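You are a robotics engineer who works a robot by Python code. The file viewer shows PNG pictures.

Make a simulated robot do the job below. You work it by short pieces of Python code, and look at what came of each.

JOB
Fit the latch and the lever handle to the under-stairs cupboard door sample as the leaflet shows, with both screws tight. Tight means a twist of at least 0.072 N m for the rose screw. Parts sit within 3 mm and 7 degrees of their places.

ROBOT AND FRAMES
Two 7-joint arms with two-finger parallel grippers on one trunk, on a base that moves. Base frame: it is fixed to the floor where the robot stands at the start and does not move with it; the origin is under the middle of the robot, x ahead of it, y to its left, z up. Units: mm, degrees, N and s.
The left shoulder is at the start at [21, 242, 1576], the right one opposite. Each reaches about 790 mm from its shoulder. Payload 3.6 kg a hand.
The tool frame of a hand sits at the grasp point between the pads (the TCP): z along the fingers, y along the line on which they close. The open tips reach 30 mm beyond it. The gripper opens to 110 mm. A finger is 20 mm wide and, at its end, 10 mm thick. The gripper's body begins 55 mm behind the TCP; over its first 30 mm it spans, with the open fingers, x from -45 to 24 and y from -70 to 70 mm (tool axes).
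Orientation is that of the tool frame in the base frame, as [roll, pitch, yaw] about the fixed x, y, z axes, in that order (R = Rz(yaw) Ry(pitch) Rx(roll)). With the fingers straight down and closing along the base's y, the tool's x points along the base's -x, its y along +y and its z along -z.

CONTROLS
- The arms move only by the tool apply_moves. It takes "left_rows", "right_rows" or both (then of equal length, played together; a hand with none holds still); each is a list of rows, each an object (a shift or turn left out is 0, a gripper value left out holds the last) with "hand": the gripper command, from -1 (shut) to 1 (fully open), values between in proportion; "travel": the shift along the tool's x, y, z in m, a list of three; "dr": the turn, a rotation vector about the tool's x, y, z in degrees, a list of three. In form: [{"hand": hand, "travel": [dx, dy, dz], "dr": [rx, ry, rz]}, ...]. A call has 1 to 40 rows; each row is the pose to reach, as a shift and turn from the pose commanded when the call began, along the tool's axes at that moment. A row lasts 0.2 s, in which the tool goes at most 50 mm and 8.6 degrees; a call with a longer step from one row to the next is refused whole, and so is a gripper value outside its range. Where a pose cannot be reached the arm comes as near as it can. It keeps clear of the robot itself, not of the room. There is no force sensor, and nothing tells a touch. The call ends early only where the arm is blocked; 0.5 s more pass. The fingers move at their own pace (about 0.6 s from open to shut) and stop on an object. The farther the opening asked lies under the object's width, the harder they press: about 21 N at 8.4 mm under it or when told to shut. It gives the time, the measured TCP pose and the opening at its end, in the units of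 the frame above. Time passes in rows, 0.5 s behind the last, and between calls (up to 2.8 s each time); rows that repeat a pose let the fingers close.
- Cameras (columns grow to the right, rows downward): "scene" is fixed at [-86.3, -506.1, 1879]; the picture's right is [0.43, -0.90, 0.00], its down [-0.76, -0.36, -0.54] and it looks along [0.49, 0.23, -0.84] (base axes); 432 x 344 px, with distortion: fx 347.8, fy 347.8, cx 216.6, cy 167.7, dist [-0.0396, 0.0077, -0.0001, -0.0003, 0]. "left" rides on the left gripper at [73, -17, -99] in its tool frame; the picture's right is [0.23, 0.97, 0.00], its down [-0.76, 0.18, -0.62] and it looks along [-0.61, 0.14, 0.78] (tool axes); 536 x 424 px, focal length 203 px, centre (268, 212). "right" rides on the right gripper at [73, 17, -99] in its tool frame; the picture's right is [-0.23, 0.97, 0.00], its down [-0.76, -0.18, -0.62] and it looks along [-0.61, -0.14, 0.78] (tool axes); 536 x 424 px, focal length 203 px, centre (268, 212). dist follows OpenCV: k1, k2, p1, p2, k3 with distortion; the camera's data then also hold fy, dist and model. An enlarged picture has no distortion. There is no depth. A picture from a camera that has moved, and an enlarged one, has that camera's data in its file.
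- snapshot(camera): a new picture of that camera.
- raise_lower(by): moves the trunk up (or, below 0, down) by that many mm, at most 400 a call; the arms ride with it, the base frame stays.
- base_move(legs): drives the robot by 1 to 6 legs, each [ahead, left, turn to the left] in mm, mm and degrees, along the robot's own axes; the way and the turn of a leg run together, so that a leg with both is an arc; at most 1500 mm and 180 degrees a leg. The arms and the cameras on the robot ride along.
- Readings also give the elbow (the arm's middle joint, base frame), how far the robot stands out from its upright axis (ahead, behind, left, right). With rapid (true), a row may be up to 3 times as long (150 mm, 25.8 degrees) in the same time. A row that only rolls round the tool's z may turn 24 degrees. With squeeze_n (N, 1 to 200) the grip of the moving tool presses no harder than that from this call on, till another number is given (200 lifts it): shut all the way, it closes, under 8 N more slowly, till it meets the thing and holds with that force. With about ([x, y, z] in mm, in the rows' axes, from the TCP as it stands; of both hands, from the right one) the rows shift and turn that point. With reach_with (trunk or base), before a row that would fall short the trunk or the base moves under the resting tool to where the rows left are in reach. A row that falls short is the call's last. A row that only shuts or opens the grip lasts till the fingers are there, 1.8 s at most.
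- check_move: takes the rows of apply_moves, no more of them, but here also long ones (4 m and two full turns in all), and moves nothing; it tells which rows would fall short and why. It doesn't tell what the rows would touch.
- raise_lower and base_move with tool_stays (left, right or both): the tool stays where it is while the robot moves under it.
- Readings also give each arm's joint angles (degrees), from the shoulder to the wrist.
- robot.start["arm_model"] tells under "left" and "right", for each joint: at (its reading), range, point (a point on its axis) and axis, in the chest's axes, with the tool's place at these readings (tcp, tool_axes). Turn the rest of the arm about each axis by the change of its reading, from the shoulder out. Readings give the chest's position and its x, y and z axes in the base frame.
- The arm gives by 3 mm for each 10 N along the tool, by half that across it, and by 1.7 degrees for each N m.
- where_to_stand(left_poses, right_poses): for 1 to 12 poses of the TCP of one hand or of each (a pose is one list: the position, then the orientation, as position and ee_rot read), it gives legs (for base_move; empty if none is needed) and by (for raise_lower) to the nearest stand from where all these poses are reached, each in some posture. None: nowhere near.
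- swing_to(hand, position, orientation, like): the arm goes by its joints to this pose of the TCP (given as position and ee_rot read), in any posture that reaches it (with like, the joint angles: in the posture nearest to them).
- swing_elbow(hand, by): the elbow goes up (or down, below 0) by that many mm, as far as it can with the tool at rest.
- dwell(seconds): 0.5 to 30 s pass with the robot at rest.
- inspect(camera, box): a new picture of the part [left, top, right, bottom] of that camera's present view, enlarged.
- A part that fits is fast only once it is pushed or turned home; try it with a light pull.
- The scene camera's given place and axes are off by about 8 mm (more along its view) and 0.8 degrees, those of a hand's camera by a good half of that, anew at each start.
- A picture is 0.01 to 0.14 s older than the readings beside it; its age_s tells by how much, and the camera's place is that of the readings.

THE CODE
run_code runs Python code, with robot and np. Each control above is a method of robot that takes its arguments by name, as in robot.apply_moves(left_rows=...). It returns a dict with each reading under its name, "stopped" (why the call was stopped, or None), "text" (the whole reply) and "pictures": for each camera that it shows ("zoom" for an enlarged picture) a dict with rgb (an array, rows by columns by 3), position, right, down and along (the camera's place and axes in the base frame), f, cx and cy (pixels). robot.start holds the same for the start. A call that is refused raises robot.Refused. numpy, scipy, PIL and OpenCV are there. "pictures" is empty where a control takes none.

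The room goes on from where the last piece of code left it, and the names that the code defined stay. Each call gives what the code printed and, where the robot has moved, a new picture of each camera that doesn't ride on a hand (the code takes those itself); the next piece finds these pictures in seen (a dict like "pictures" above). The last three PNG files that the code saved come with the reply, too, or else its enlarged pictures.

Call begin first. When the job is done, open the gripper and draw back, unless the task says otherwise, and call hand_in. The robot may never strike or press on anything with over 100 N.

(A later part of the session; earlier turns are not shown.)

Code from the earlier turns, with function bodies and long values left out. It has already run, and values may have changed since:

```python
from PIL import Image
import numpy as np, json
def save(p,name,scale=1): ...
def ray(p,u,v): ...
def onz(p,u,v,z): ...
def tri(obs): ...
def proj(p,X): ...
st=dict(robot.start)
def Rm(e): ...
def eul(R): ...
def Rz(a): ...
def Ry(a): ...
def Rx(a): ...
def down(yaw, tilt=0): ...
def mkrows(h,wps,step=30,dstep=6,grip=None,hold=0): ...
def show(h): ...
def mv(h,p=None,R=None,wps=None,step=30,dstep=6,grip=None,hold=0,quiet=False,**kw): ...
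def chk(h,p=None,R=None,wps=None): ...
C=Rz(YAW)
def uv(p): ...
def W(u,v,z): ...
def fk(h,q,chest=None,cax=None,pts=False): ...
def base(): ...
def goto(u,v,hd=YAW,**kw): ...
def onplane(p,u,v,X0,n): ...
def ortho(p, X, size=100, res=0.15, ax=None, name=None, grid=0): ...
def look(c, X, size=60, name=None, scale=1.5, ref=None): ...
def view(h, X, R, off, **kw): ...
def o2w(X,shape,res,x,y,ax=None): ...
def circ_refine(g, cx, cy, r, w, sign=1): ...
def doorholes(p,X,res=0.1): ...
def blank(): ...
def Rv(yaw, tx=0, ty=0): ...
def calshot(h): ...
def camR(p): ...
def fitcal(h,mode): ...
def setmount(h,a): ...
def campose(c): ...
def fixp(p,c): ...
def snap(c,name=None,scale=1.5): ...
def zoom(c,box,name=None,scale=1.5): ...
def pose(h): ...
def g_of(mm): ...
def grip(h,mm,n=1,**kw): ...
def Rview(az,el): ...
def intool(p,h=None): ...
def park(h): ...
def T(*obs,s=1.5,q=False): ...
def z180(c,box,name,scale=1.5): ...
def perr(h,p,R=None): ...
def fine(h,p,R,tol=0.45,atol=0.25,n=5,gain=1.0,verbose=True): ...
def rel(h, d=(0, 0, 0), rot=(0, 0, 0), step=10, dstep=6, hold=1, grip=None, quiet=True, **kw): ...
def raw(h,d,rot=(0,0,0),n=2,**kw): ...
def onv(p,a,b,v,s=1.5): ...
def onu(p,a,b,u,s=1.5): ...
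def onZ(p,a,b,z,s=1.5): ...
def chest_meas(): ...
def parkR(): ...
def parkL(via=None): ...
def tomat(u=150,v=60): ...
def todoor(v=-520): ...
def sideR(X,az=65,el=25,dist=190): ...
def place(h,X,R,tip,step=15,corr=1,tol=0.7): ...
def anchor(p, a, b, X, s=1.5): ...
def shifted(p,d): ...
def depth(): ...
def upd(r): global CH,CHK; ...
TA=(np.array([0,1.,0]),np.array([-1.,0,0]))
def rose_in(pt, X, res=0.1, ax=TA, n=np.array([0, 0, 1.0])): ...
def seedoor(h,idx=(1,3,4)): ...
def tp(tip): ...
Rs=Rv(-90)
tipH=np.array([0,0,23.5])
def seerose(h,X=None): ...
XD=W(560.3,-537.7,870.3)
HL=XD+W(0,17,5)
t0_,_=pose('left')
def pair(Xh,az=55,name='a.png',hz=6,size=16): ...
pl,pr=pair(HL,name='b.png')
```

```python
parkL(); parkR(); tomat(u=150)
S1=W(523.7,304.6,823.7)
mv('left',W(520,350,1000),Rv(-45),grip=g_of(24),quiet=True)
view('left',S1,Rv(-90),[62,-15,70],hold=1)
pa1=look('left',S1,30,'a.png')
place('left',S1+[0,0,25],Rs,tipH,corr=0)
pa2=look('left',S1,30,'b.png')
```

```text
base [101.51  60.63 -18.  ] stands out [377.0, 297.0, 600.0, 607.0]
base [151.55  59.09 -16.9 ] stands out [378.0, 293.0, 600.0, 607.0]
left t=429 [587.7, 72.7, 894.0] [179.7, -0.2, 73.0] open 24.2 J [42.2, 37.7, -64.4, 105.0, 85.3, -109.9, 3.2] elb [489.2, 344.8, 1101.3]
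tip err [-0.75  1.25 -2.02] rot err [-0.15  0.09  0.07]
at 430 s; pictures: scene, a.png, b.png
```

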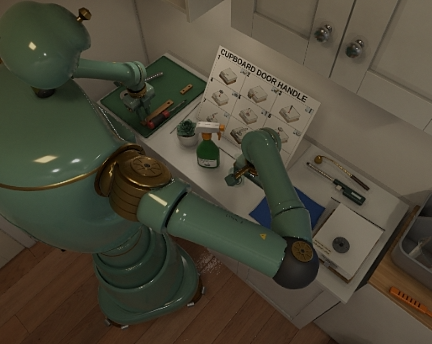

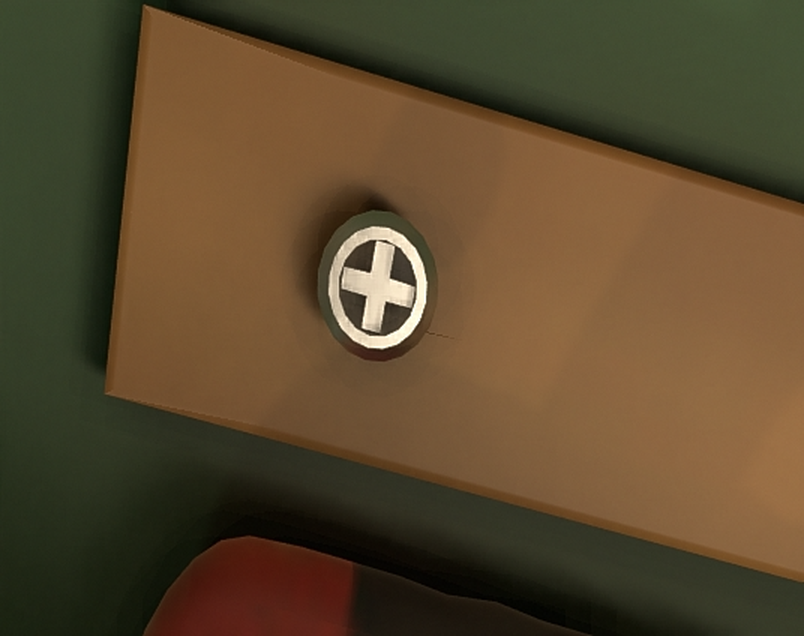

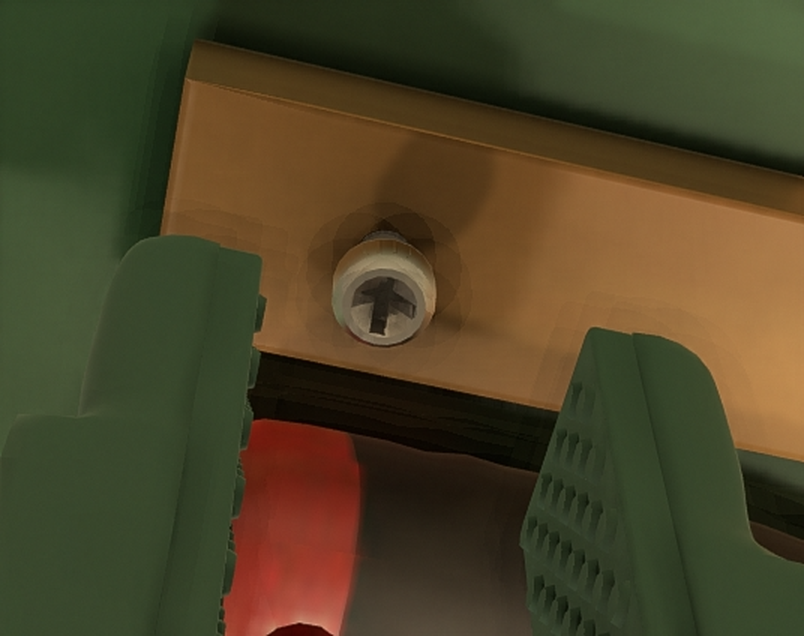

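```python
s1=T((pa1,378,287),(pa2,383,307))
place('left',s1,Rs,tipH,step=5,corr=1)
t,R=pose('left'); p=look('left',t+R@tipH,30); print(R.T@(s1-t))
ortho(intool(p),tipH,16,0.025,ax=TA,name='b.png',grid=2);
```

```text
[521.49 305.89 825.18] [0.05, 0.05]
tip err [-0.53  0.43 -0.02] rot err [-0.02  0.11  0.15]
[-0.44  0.53 23.48]
at 432 s; pictures: scene, b.png
```

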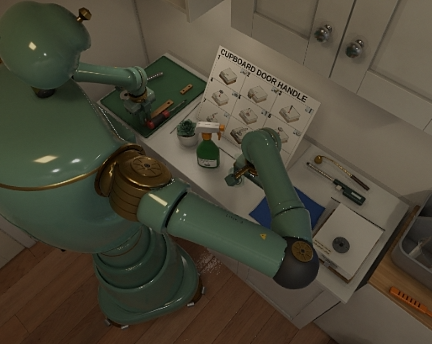

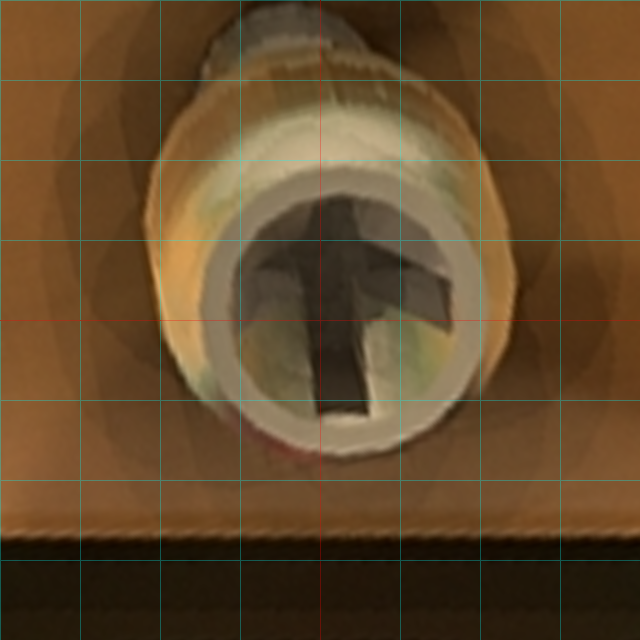

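```python
raw('left',(0.4,0,-2.2))
t,R=pose('left'); p0=look('left',t+R@tipH,30)
grip('left',14); grip('left',0)
rel('left',(0,0,14),step=2); rel('left',(0,0,50),step=15); show('left')
t,R=pose('left'); p=look('left',t+R@tipH,30)
Image.fromarray(np.hstack([ortho(intool(q),tipH+[4,0,0],(16,24),0.035,ax=TA,grid=2) for q in (p0,p)])).save('b.png')
```

```text
left opening 14.0
left opening 8.1
left t=438 [587.0, 141.1, 909.6] [-180.0, 0.3, 73.1] open 8.1 J [39.9, 50.3, -61.4, 112.5, 88.1, -105.4, -2.4] elb [472.0, 404.1, 1131.1]
at 438 s; pictures: scene, b.png
```

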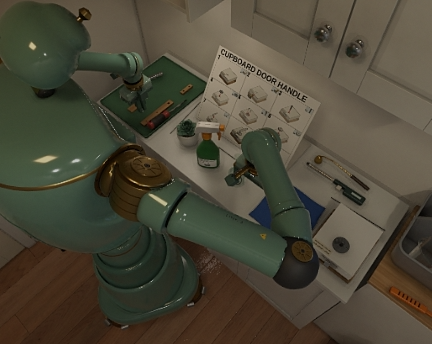

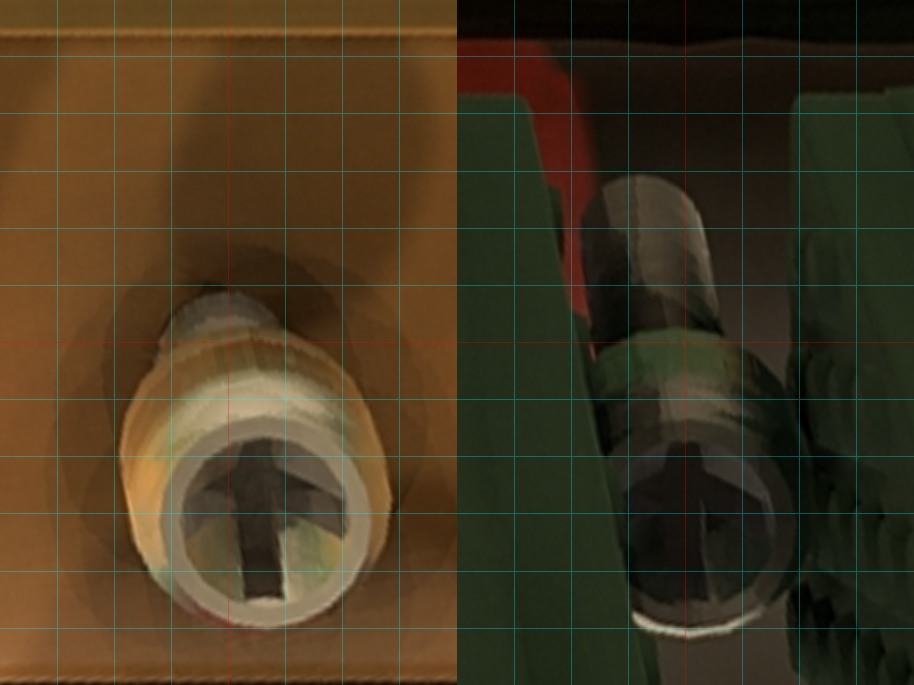

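```python
parkL(); todoor()
mv('left',W(470,-470,1010),Rv(-45),quiet=True)
view('left',XD,Rv(-90),[66,-15,85],hold=1)
p=look('left',XD+[0,0,5],64); ortho(p,XD+[0,0,5],56,0.07,name='a.png',grid=5)
Q,p=seerose('left')
sideR(XD+[0,0,12],az=55,el=25,dist=190)
t,R=pose('left'); pr=look('right',t+R@[0,0,34],30); 
ortho(pr,t+R@[0,0,34],24,0.04,ax=(W(np.sin(np.radians(30)),-np.cos(np.radians(30)),0),np.array([0,0,-1.])),name='b.png',grid=2); print(uv(t-pr['position']))
```

```text
base [103.96  59.81 -16.8 ] stands out [379.0, 300.0, 610.0, 606.0]
base [  98.9  -532.14  -16.9 ] stands out [377.0, 300.0, 611.0, 606.0]
left t=452 [375.0, -744.8, 954.3] [179.8, -0.1, 73.0] open 8.1 J [61.7, -11.2, -66.0, 54.1, 84.3, -113.4, 4.3] elb [273.4, -474.2, 1148.8]
hole [ 559.52 -519.46  875.3 ] 3.02 0.027
hole [ 559.78 -554.03  875.3 ] 2.96 0.02
right t=456 [243.7, -787.8, 961.2] [179.4, 64.9, -142.4] open 110.2 J [17.3, 62.6, -57.3, 121.5, 42.6, -10.4, 6.8] elb [-116.6, -1046.9, 1142.9]
[ 461.57 -680.99  961.96]
[194.95 168.28  18.53]
at 456 s; pictures: scene, a.png, b.png
```

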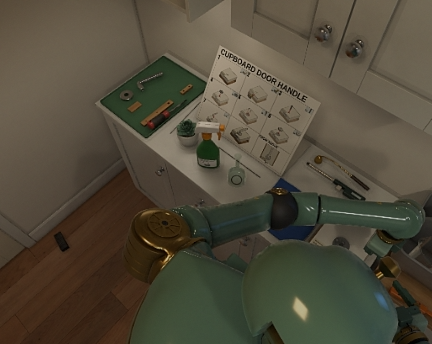

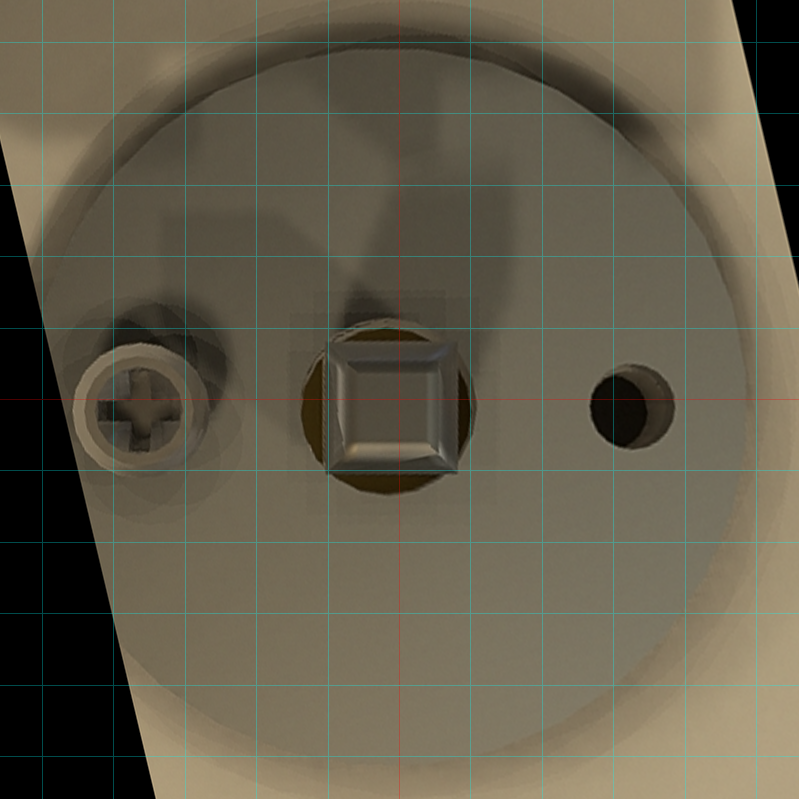

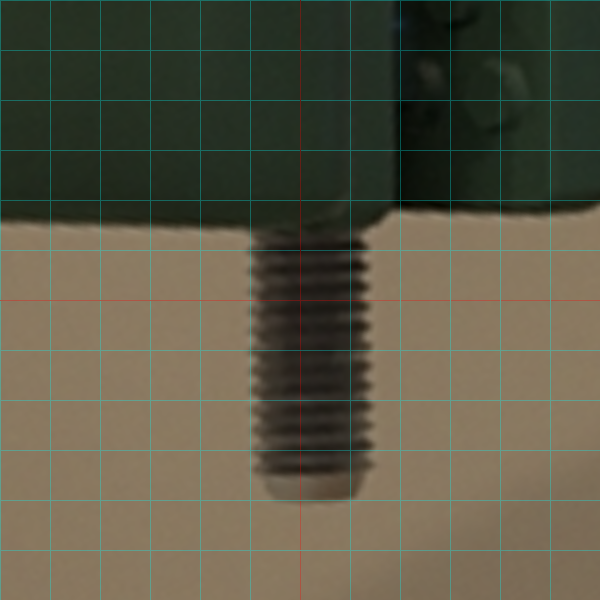

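```python
XD=W(559.7,-537.0,870.3); HL=XD+W(0,17,5); HR=XD+W(0,-17,5)
tipW=np.array([-0.8,0.4,41.3])
place('left',HR+W(0,-4,36),Rs,tipW,corr=0)
place('left',HR+W(0,-3,8),Rs,tipW,step=8,corr=0)
place('left',HR+W(0,-0.3,3),Rs,tipW,step=4)
pl,pr=pair(HR,name='a.png'); save(pl,'b.png',1.5); save(pr,'c.png',1.5)
```

```text
tip err [-1.88 -0.35  0.76] rot err [ 0.13  0.34 -0.05]
tip err [ 1.48 -0.44  1.22] rot err [-0.21  0.1   0.06]
tip err [ 0.23  0.01 -0.12] rot err [ 0.24 -0.15  0.03]
at 460 s; pictures: scene, a.png, b.png, c.png
```

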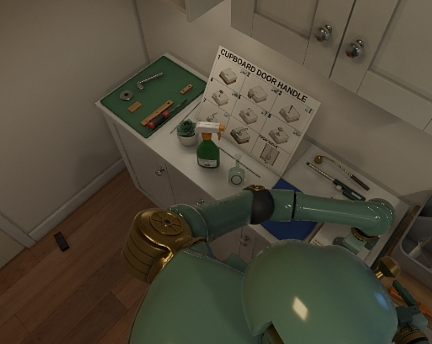

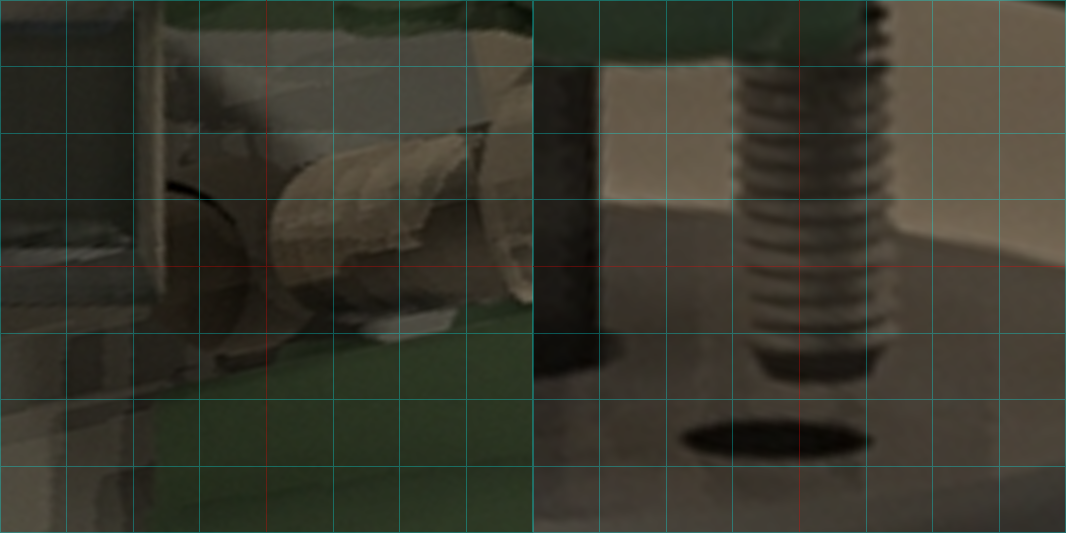

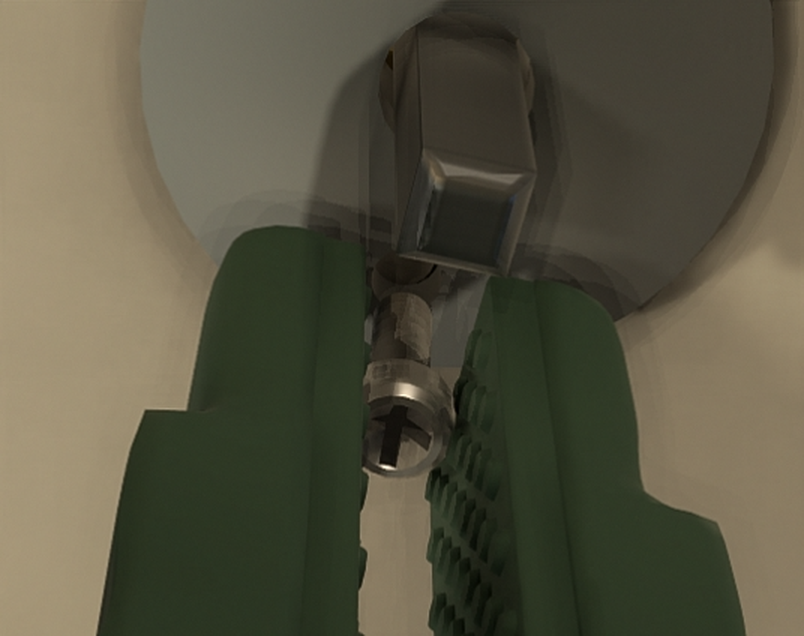

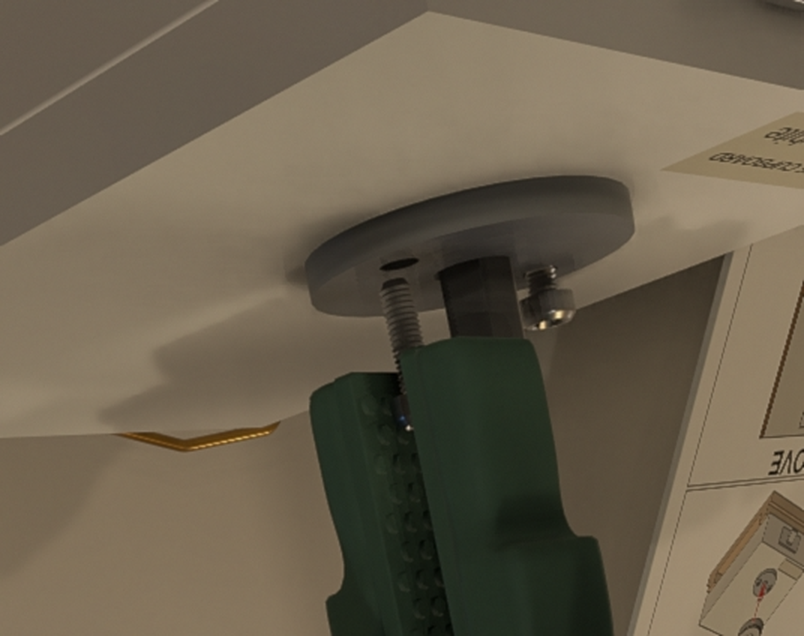

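```python
t0_,_=pose('left')
raw('left',(-0.1,2.0,-0.5)); print(uv(pose('left')[0]-t0_))
pl,pr=pair(HR,name='a.png')
```

```text
[ 0.17  2.54 -1.22]
at 461 s; pictures: scene, a.png
```

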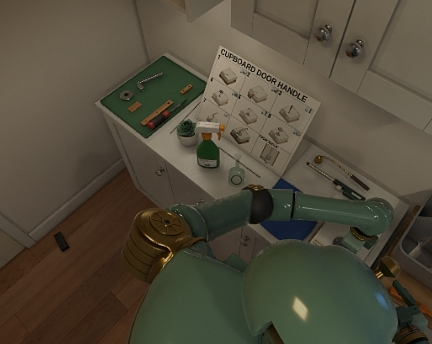

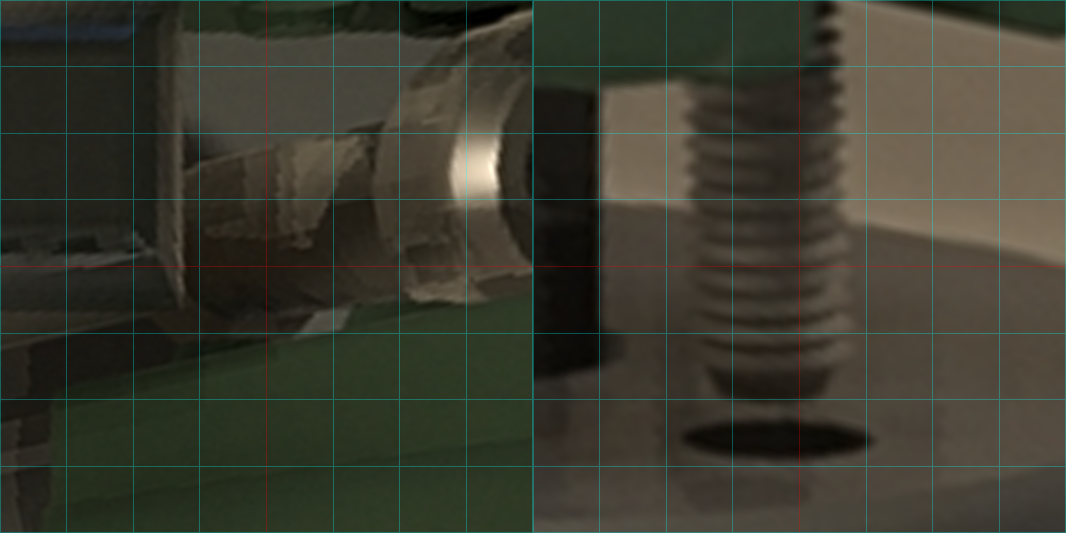

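```python
raw('left',(0,-0.2,-2)); print(uv(pose('left')[0]-t0_))
raw('left',(0,0,-2)); print(uv(pose('left')[0]-t0_))
pl,pr=pair(HR,name='a.png')
raw('left',(0,0,-2)); print(uv(pose('left')[0]-t0_))
raw('left',(0,0,-2)); print(uv(pose('left')[0]-t0_))
pl,pr=pair(HR,name='b.png')
```

```text
[ 0.22  2.51 -3.01]
[-0.22  1.49 -4.57]
[-0.49  1.99 -6.74]
[-1.16  2.14 -8.9 ]
at 463 s; pictures: scene, a.png, b.png
```

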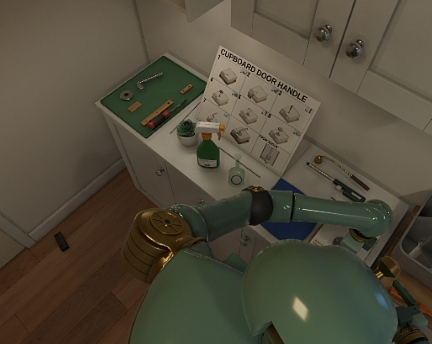

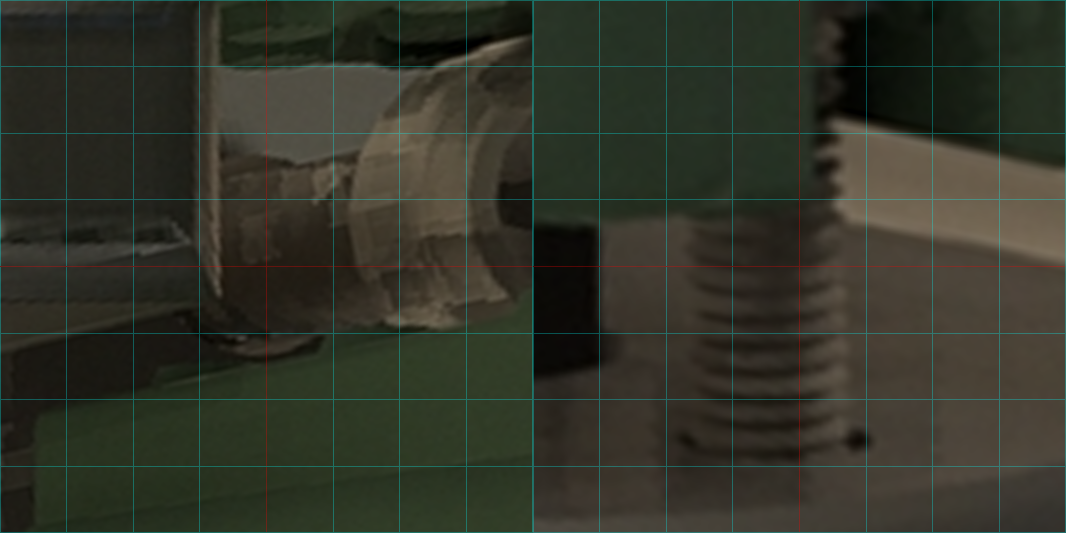

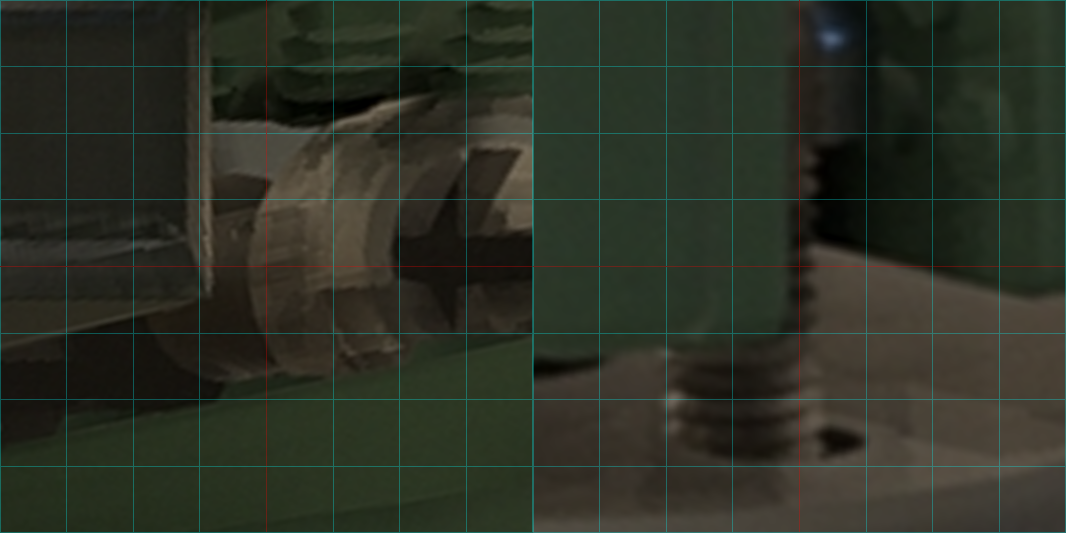

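```python
raw('left',(1.0,-0.3,-0.5)); print(uv(pose('left')[0]-t0_))
grip('left',18); rel('left',(0,-2,34),step=6)
pl,pr=pair(HR,name='b.png'); save(pr,'a.png',1.5)
```

```text
[-0.18  1.99 -8.94]
left opening 17.9
at 466 s; pictures: scene, b.png, a.png
```

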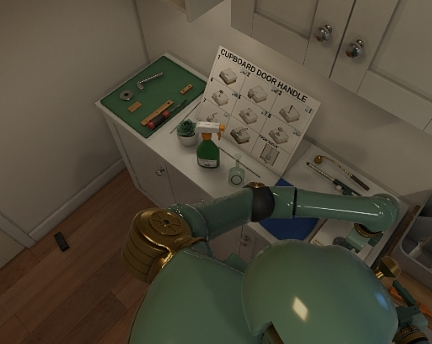

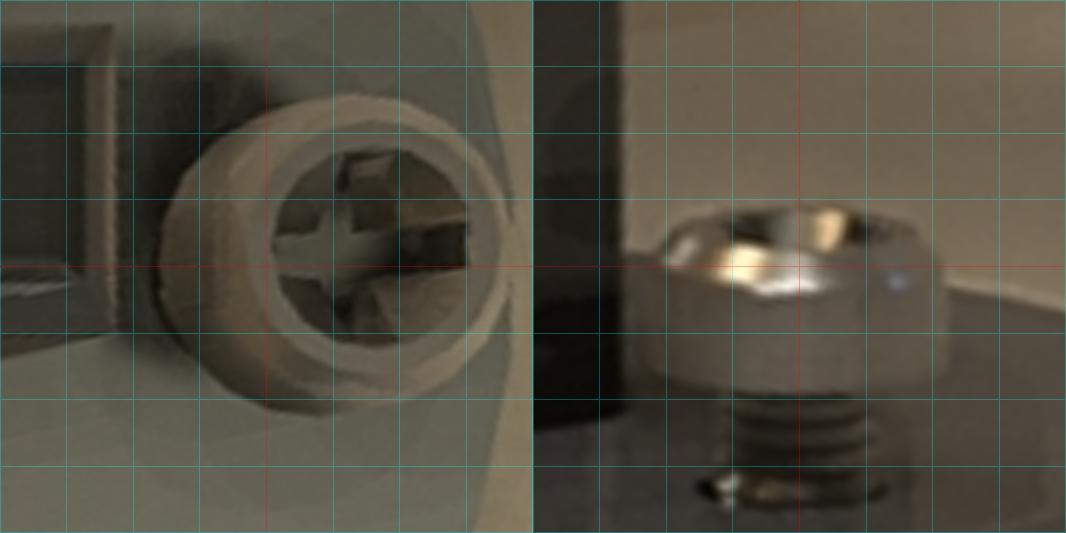

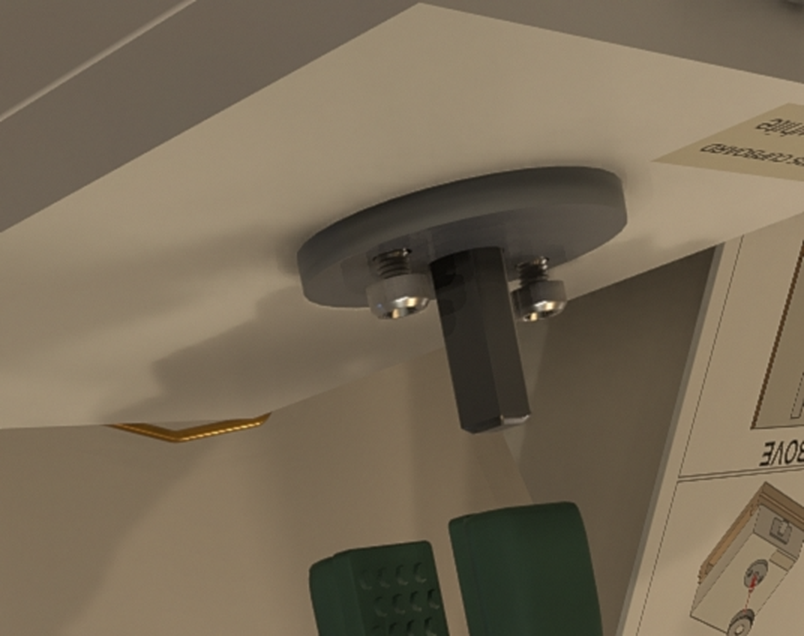

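```python
parkL(); parkR(); tomat(u=150)
XSD=W(590,268,818)
mv('left',W(520,350,1000),Rv(-45),grip=1,quiet=True)
view('left',XSD+W(15,0,0),Rv(-90),[55,-10,150],hold=1)
pd1=look('left',XSD+W(15,0,0),200,'a.png')
view('left',XSD+W(15,0,0),Rv(-90,0,-45),[0,0,150],hold=1)
pd2=look('left',XSD+W(15,0,0),200,'b.png')
ortho(pd1,W(610,268,818),(70,230),0.25,name='c.png',grid=10);
```

```text
base [101.2   58.55 -17.7 ] stands out [377.0, 300.0, 600.0, 605.0]
base [147.52  61.31 -17.6 ] stands out [377.0, 292.0, 599.0, 606.0]
left t=483 [653.9, 23.1, 965.8] [179.8, 0.0, 73.0] open 109.7 J [55.9, 30.4, -62.7, 93.9, 98.7, -119.6, 4.9] elb [535.8, 286.9, 1135.1]
left t=485 [684.6, 182.3, 927.3] [179.7, 44.9, 73.0] open 109.7 J [30.0, 48.9, -31.1, 74.1, 128.3, -94.5, -61.6] elb [460.1, 404.0, 1119.8]
at 485 s; pictures: scene, a.png, b.png, c.png
```

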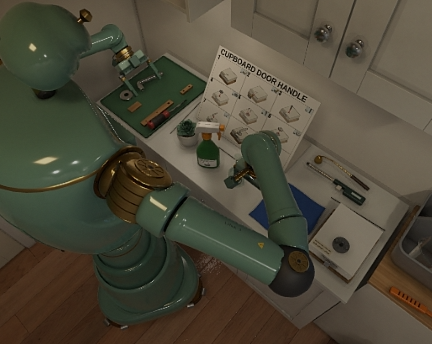

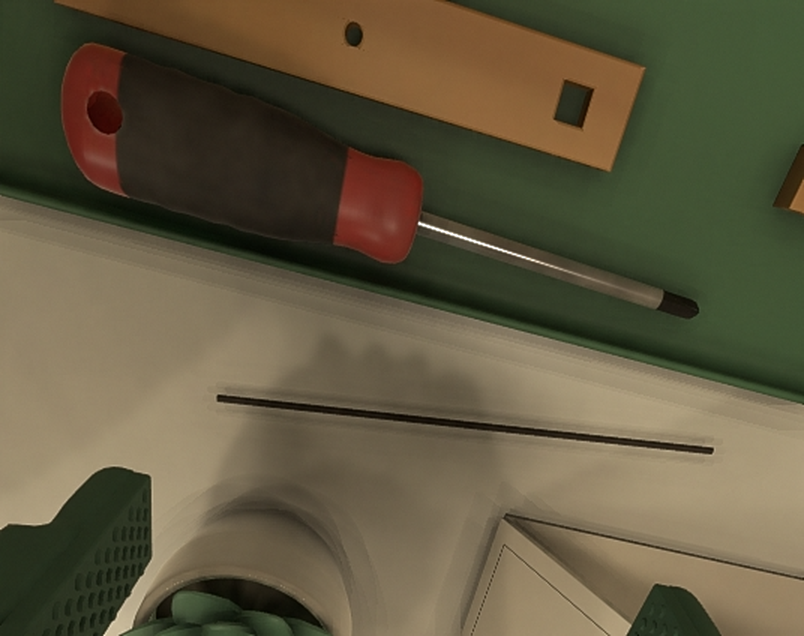

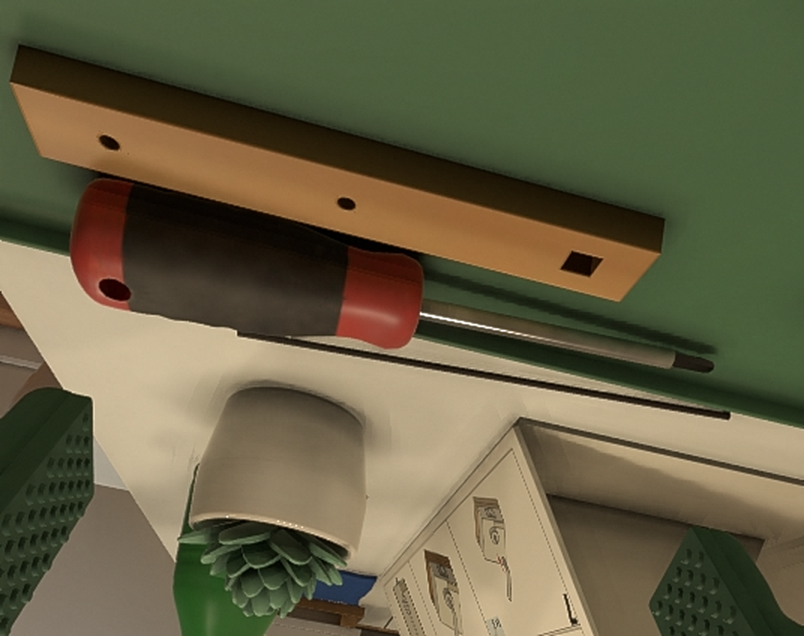

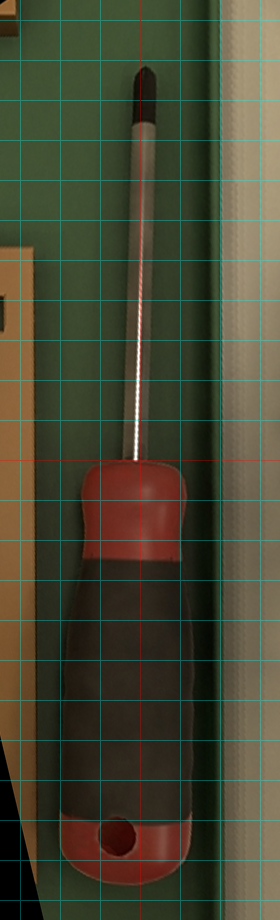

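```python
print('tip'); tp_=T((pd1,699,311),(pd2,714,367))
print('shank root'); rt_=T((pd1,420,224),(pd2,421,311))
print('black'); T((pd1,662,300),(pd2,674,359))
print('holder'); T((pd1,610,170),(pd2,620,301)); T((pd1,353,34),(pd2,346,203)); T((pd1,644,68),(pd2,662,252))
print('holder -v edge',onZ(pd1,340,97,813),onZ(pd2,42,157,813))
print('hang hole'); T((pd1,105,111),(pd2,115,290))
ortho(pd2,W(610,269,818),(230,60),0.2,ax=(-C[:,0],np.array([0,0,-1.])),name='a.png',grid=10)
mv('left',W(590,268,900),Rv(-1.6),grip=g_of(32),hold=1,quiet=True)
p=look('left',W(590,268,815),70,'b.png')
ortho(p,W(590,268,814),(80,80),0.1,name='c.png',grid=5);
```

```text
tip
[712.62 266.39 807.87] [0.0, 0.0]
shank root
[610.5  268.78 814.77] [0.03, 0.03]
black
[697.91 266.56 808.66] [0.07, 0.07]
holder
[664.52 295.35 812.39] [0.14, 0.14]
[581.97 306.59 812.4 ] [0.03, 0.03]
[664.56 319.03 811.86] [0.26, 0.26]
holder -v edge [580.64 292.79 813.  ] [502.51 294.37 813.  ]
hang hole
[521.57 274.79 834.3 ] [0.03, 0.03]
at 489 s; pictures: scene, a.png, b.png, c.png
```

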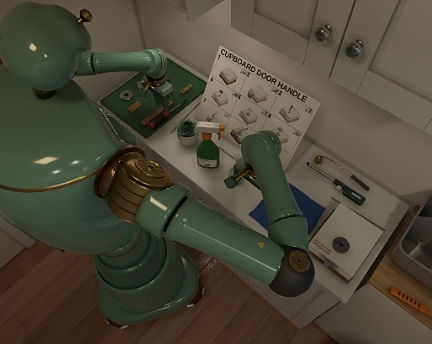

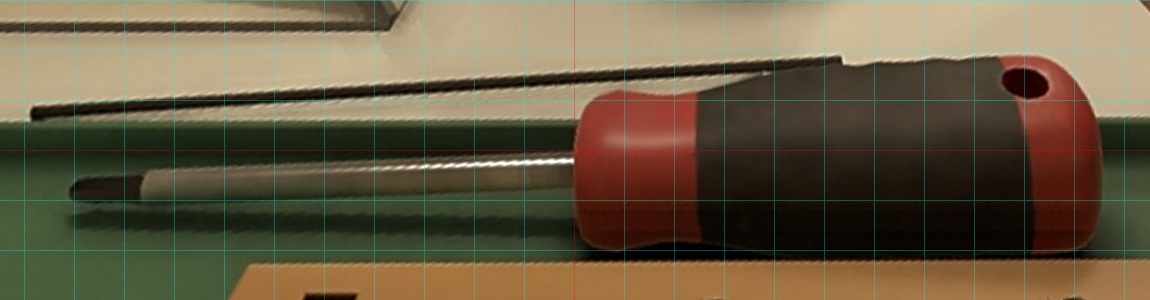

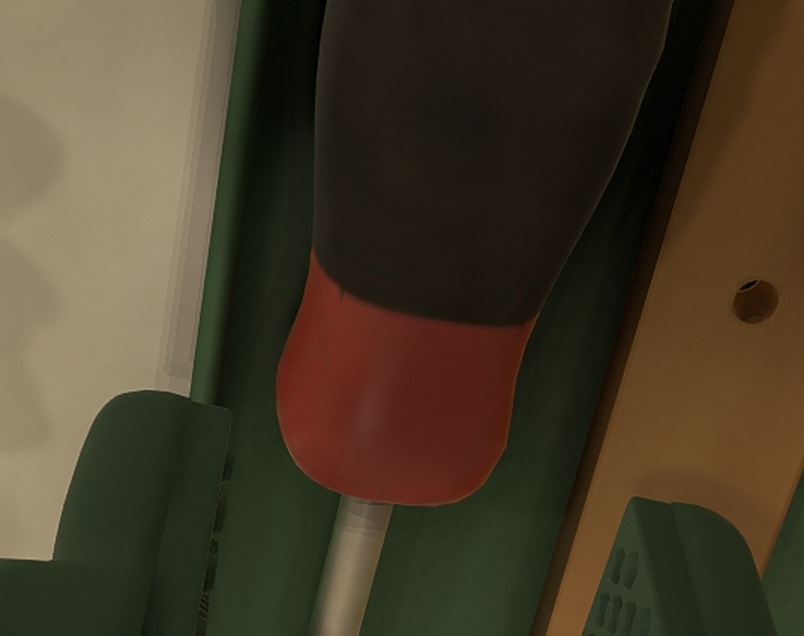

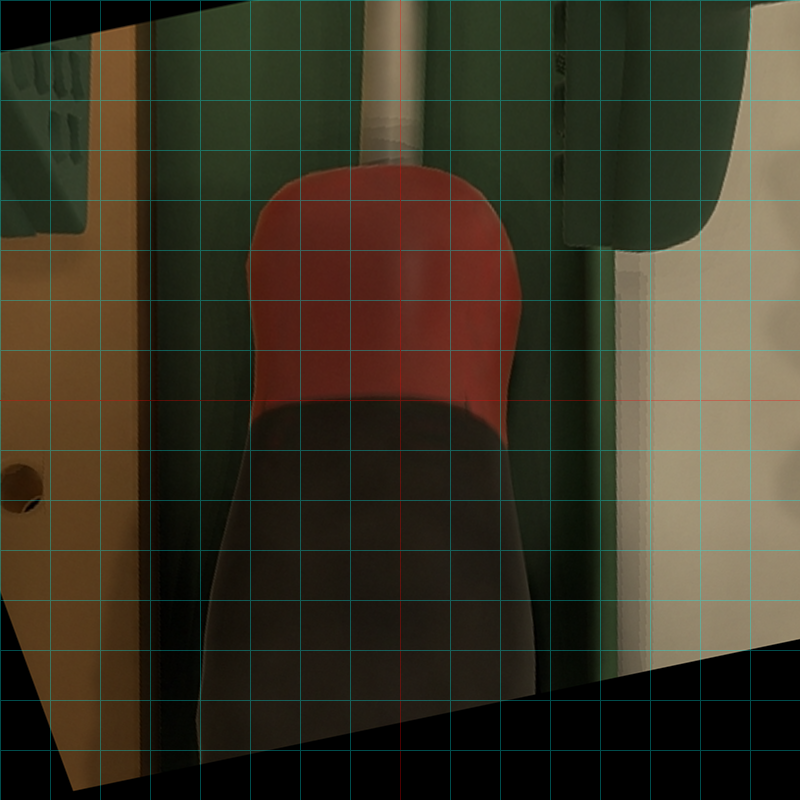

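```python
Rd=Rv(-1.4,-3.9,0); XN=W(591,269.2,816.1); tipN=np.array([0,0,24.5])
grip('left',35)
place('left',XN+[0,0,22],Rd,tipN,corr=1)
place('left',XN+[0,0,4.5],Rd,tipN,step=5,corr=2)
t,R=pose('left'); p=look('left',t+R@tipN,50,'a.png')
ortho(intool(p),tipN+[0,0,3],(70,50),0.08,ax=TA,name='b.png',grid=5);
```

```text
left opening 34.6
tip err [-0.19  0.42 -0.45] rot err [ 0.05  0.23 -0.08]
tip err [ 0.53 -0.64  0.88] rot err [ 0.06  0.09 -0.05]
at 493 s; pictures: scene, a.png, b.png
```

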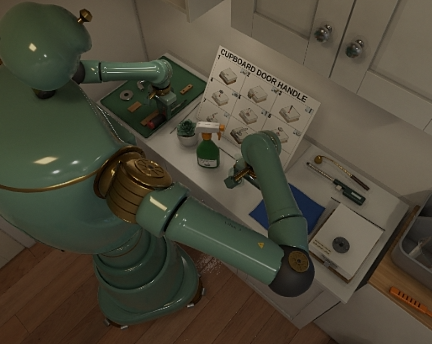

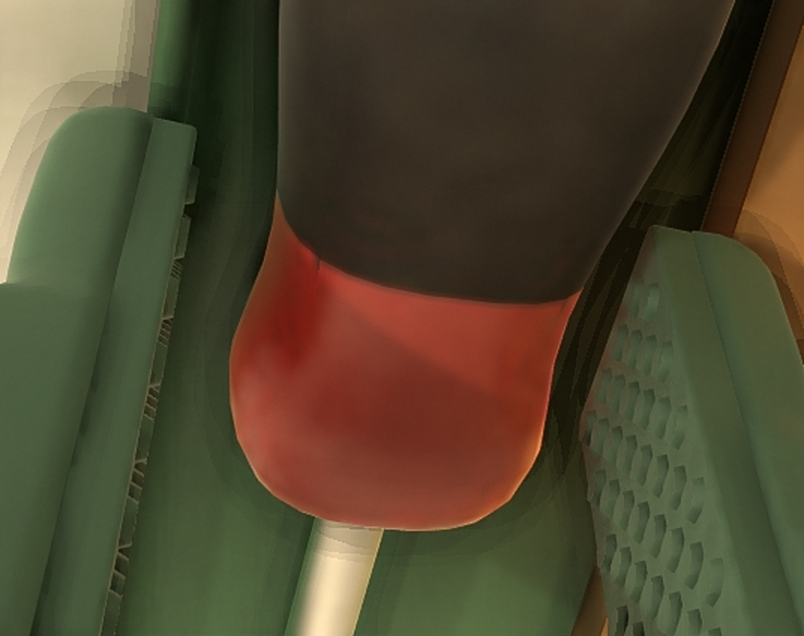

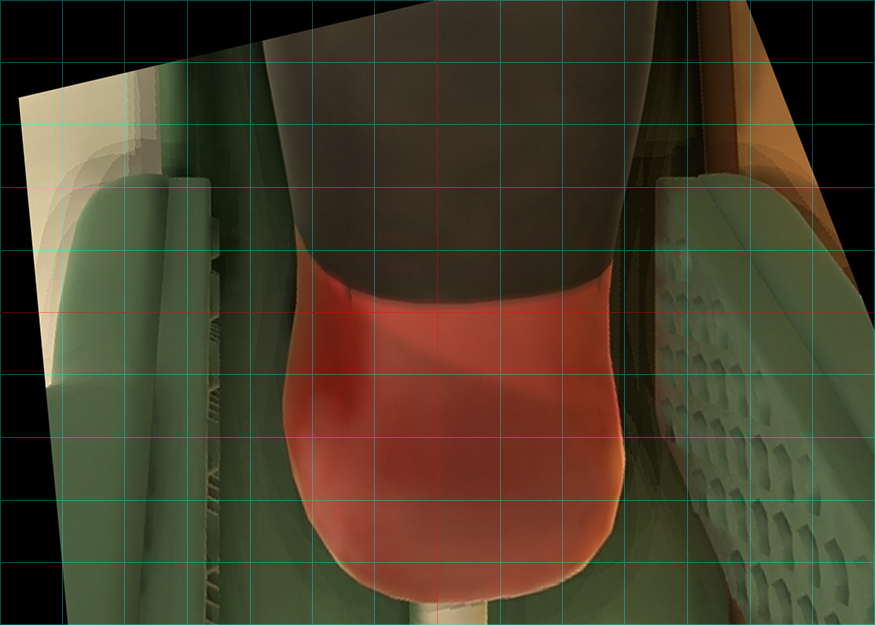

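```python
grip('left',29)
t0_,_=pose('left')
raw('left',(0,0.3,-2.5)); print(uv(pose('left')[0]-t0_))
raw('left',(0,0,-2.5)); print(uv(pose('left')[0]-t0_))
grip('left',0); tgD,RgD=pose('left'); print(uv(tgD))
rel('left',(0,0,15),step=3); rel('left',(0,0,60),step=15); show('left')
snap('left','a.png'); t,R=pose('left'); p=look('left',t+R@tipN,50)
ortho(intool(p),tipN,(70,50),0.08,ax=TA,name='b.png',grid=5);
```

```text
left opening 28.9
[-0.15  0.88 -1.35]
[ 0.03  0.58 -2.39]
left opening 26.5
[593.56 268.62 843.81]
left t=498 [644.2, 84.0, 916.9] [-179.8, -3.8, 161.4] open 26.5 J [47.1, 36.9, -58.8, 94.0, 95.4, -115.0, 83.8] elb [509.5, 330.3, 1118.3]
at 498 s; pictures: scene, a.png, b.png
```

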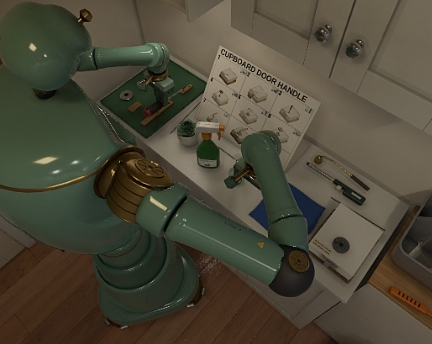

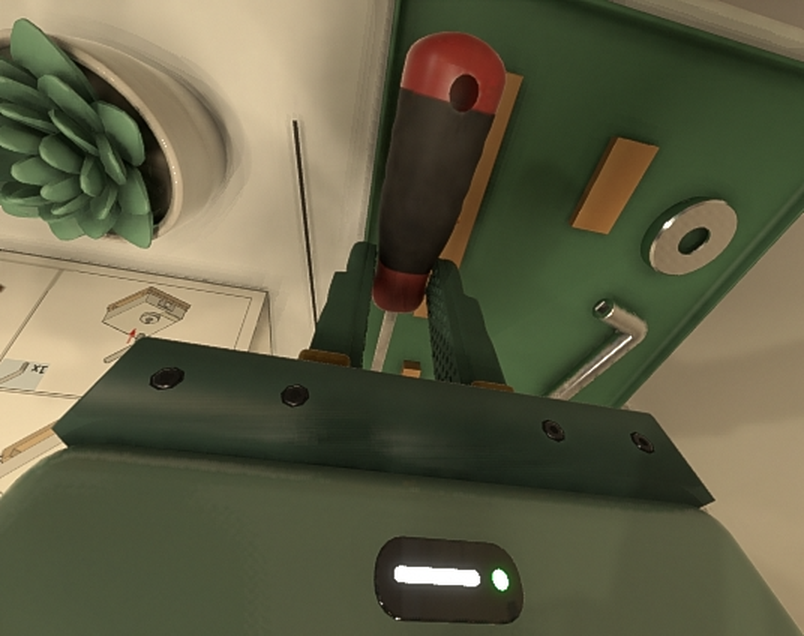

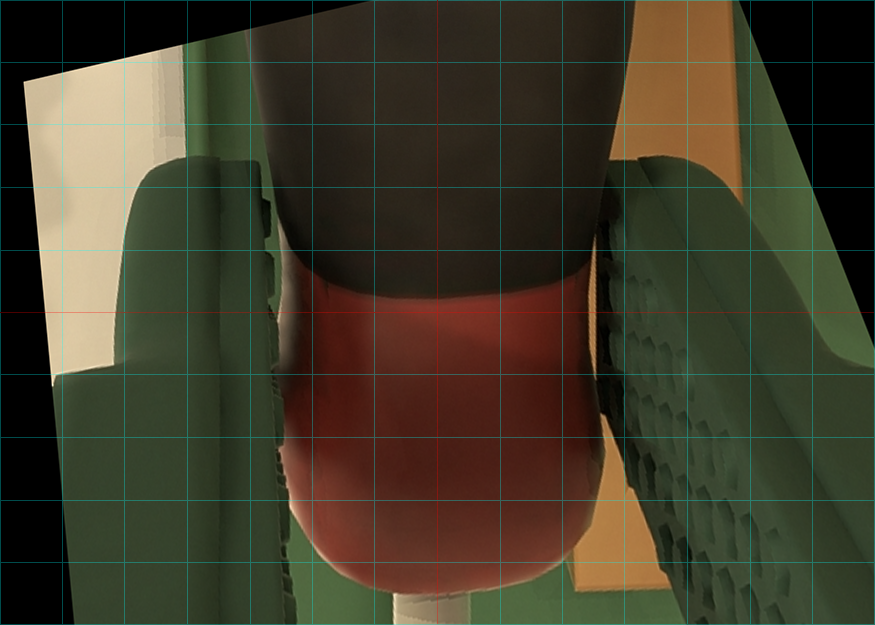

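```python
p_ref=snap('left')
mv('left',wps=[(W(560,330,1000),Rv(-20)),(W(480,380,1030),Rv(-60)),(W(430,380,1040),Rv(-90))],step=20,dstep=5)
todoor()
p=snap('left','a.png')
def Rhold(az):
    # fingers horizontal along azimuth az, camera on top
    z=W(np.cos(np.radians(az)),np.sin(np.radians(az)),0); x=np.array([0,0,1.]); return np.array([x,np.cross(z,x),z]).T
print(uv(pose('left')[0]))
w=[(W(440,-420,1040),Rv(-150)),(W(470,-500,1010),Rhold(-50))]
chk('left',wps=w)
```

```text
left t=502 [522.9, 235.9, 1039.6] [-179.9, -0.1, 72.9] open 26.5 J [29.2, 80.9, -39.1, 140.6, 108.6, -106.9, 0.4] elb [411.7, 502.6, 1248.5]
base [104.73  59.31 -17.6 ] stands out [378.0, 298.0, 617.0, 606.0]
base [  90.28 -518.98  -18.4 ] stands out [377.0, 299.0, 617.0, 606.0]
[ 378.99 -202.96 1040.28]
every row is in reach
at 508 s; pictures: scene, a.png
```

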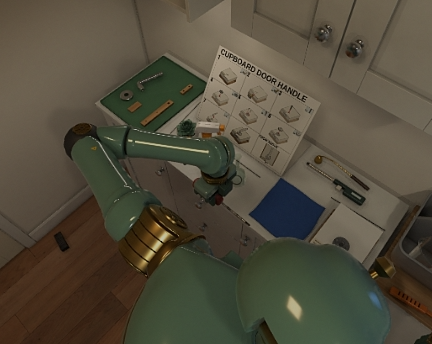

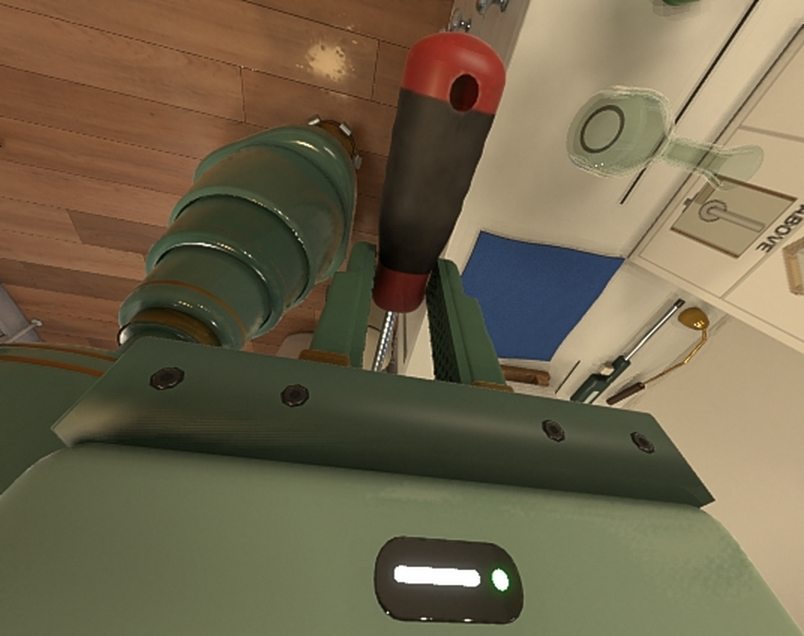

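```python
w=[(W(460,-400,1030),Rv(-150)),(W(490,-480,1005),Rhold(-50))]
mv('left',wps=w,step=20,dstep=5,hold=1)
print(uv(pose('left')[0]),uv(st['left_elbow']))
p=snap('left','a.png')
t,R=pose('left'); XA=t+R@[0,0,27.5]
Rr_=Rview(40,45); P=XA-Rr_@np.array([-10,0,190.]); print(uv(P))
w=[(W(400,-760,1090),Rview(20,70)),(P,Rr_)]
chk('right',wps=w)
```

```text
left t=515 [328.2, -601.9, 1005.8] [47.7, -89.9, 65.2] open 26.2 J [4.2, 34.1, -42.7, 114.4, -65.3, 0.6, -90.2] elb [125.2, -164.7, 1030.8]
[ 489.83 -478.87 1004.46] [ 167.88 -120.9  1030.8 ]
[ 399.19 -590.82 1131.78]
right hand would fall short: row 3, 4, 5, 6, 7, 8 (row 3: joint 4 at its end (1 is at the shoulder); short by 16.0 mm and 4.0 degrees; the last pose is in reach with the trunk moved by 150.0 mm; with reach_with the robot looks for a place from which the rows are in reach)
at 515 s; pictures: scene, a.png
```

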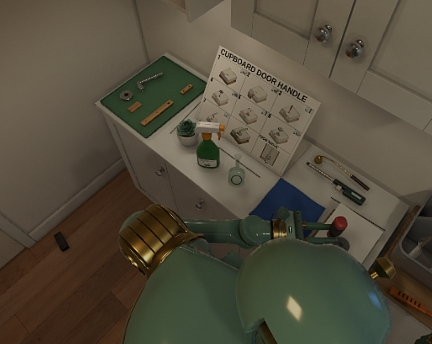

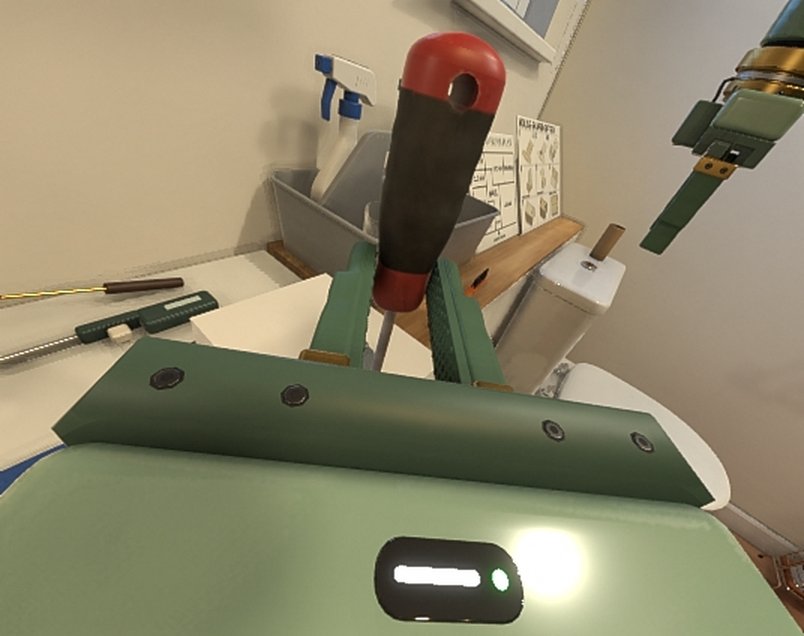

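```python
rel('left',(0,0,12),step=6)
t,R=pose('left'); XA=t+R@[0,0,27.5]
Rr_=Rview(75,55); P=XA+W(-32,-120,85); print(uv(P))
w=[(W(450,-760,1080),Rview(40,80)),(P,Rr_)]
r=chk('right',wps=w)
if 'every row' in r['text']:
    mv('right',wps=w,hold=1); snap('right','a.png'); pr=look('right',XA+[0,0,-15],210,'b.png')
```

```text
[ 474.88 -621.47 1100.65]
every row is in reach
right t=520 [272.6, -732.3, 1102.4] [-179.8, 35.2, -121.8] open 110.2 J [48.5, 40.8, -45.8, 127.4, 103.1, -98.5, 22.5] elb [24.8, -1005.8, 1137.7]
at 520 s; pictures: scene, a.png, b.png
```

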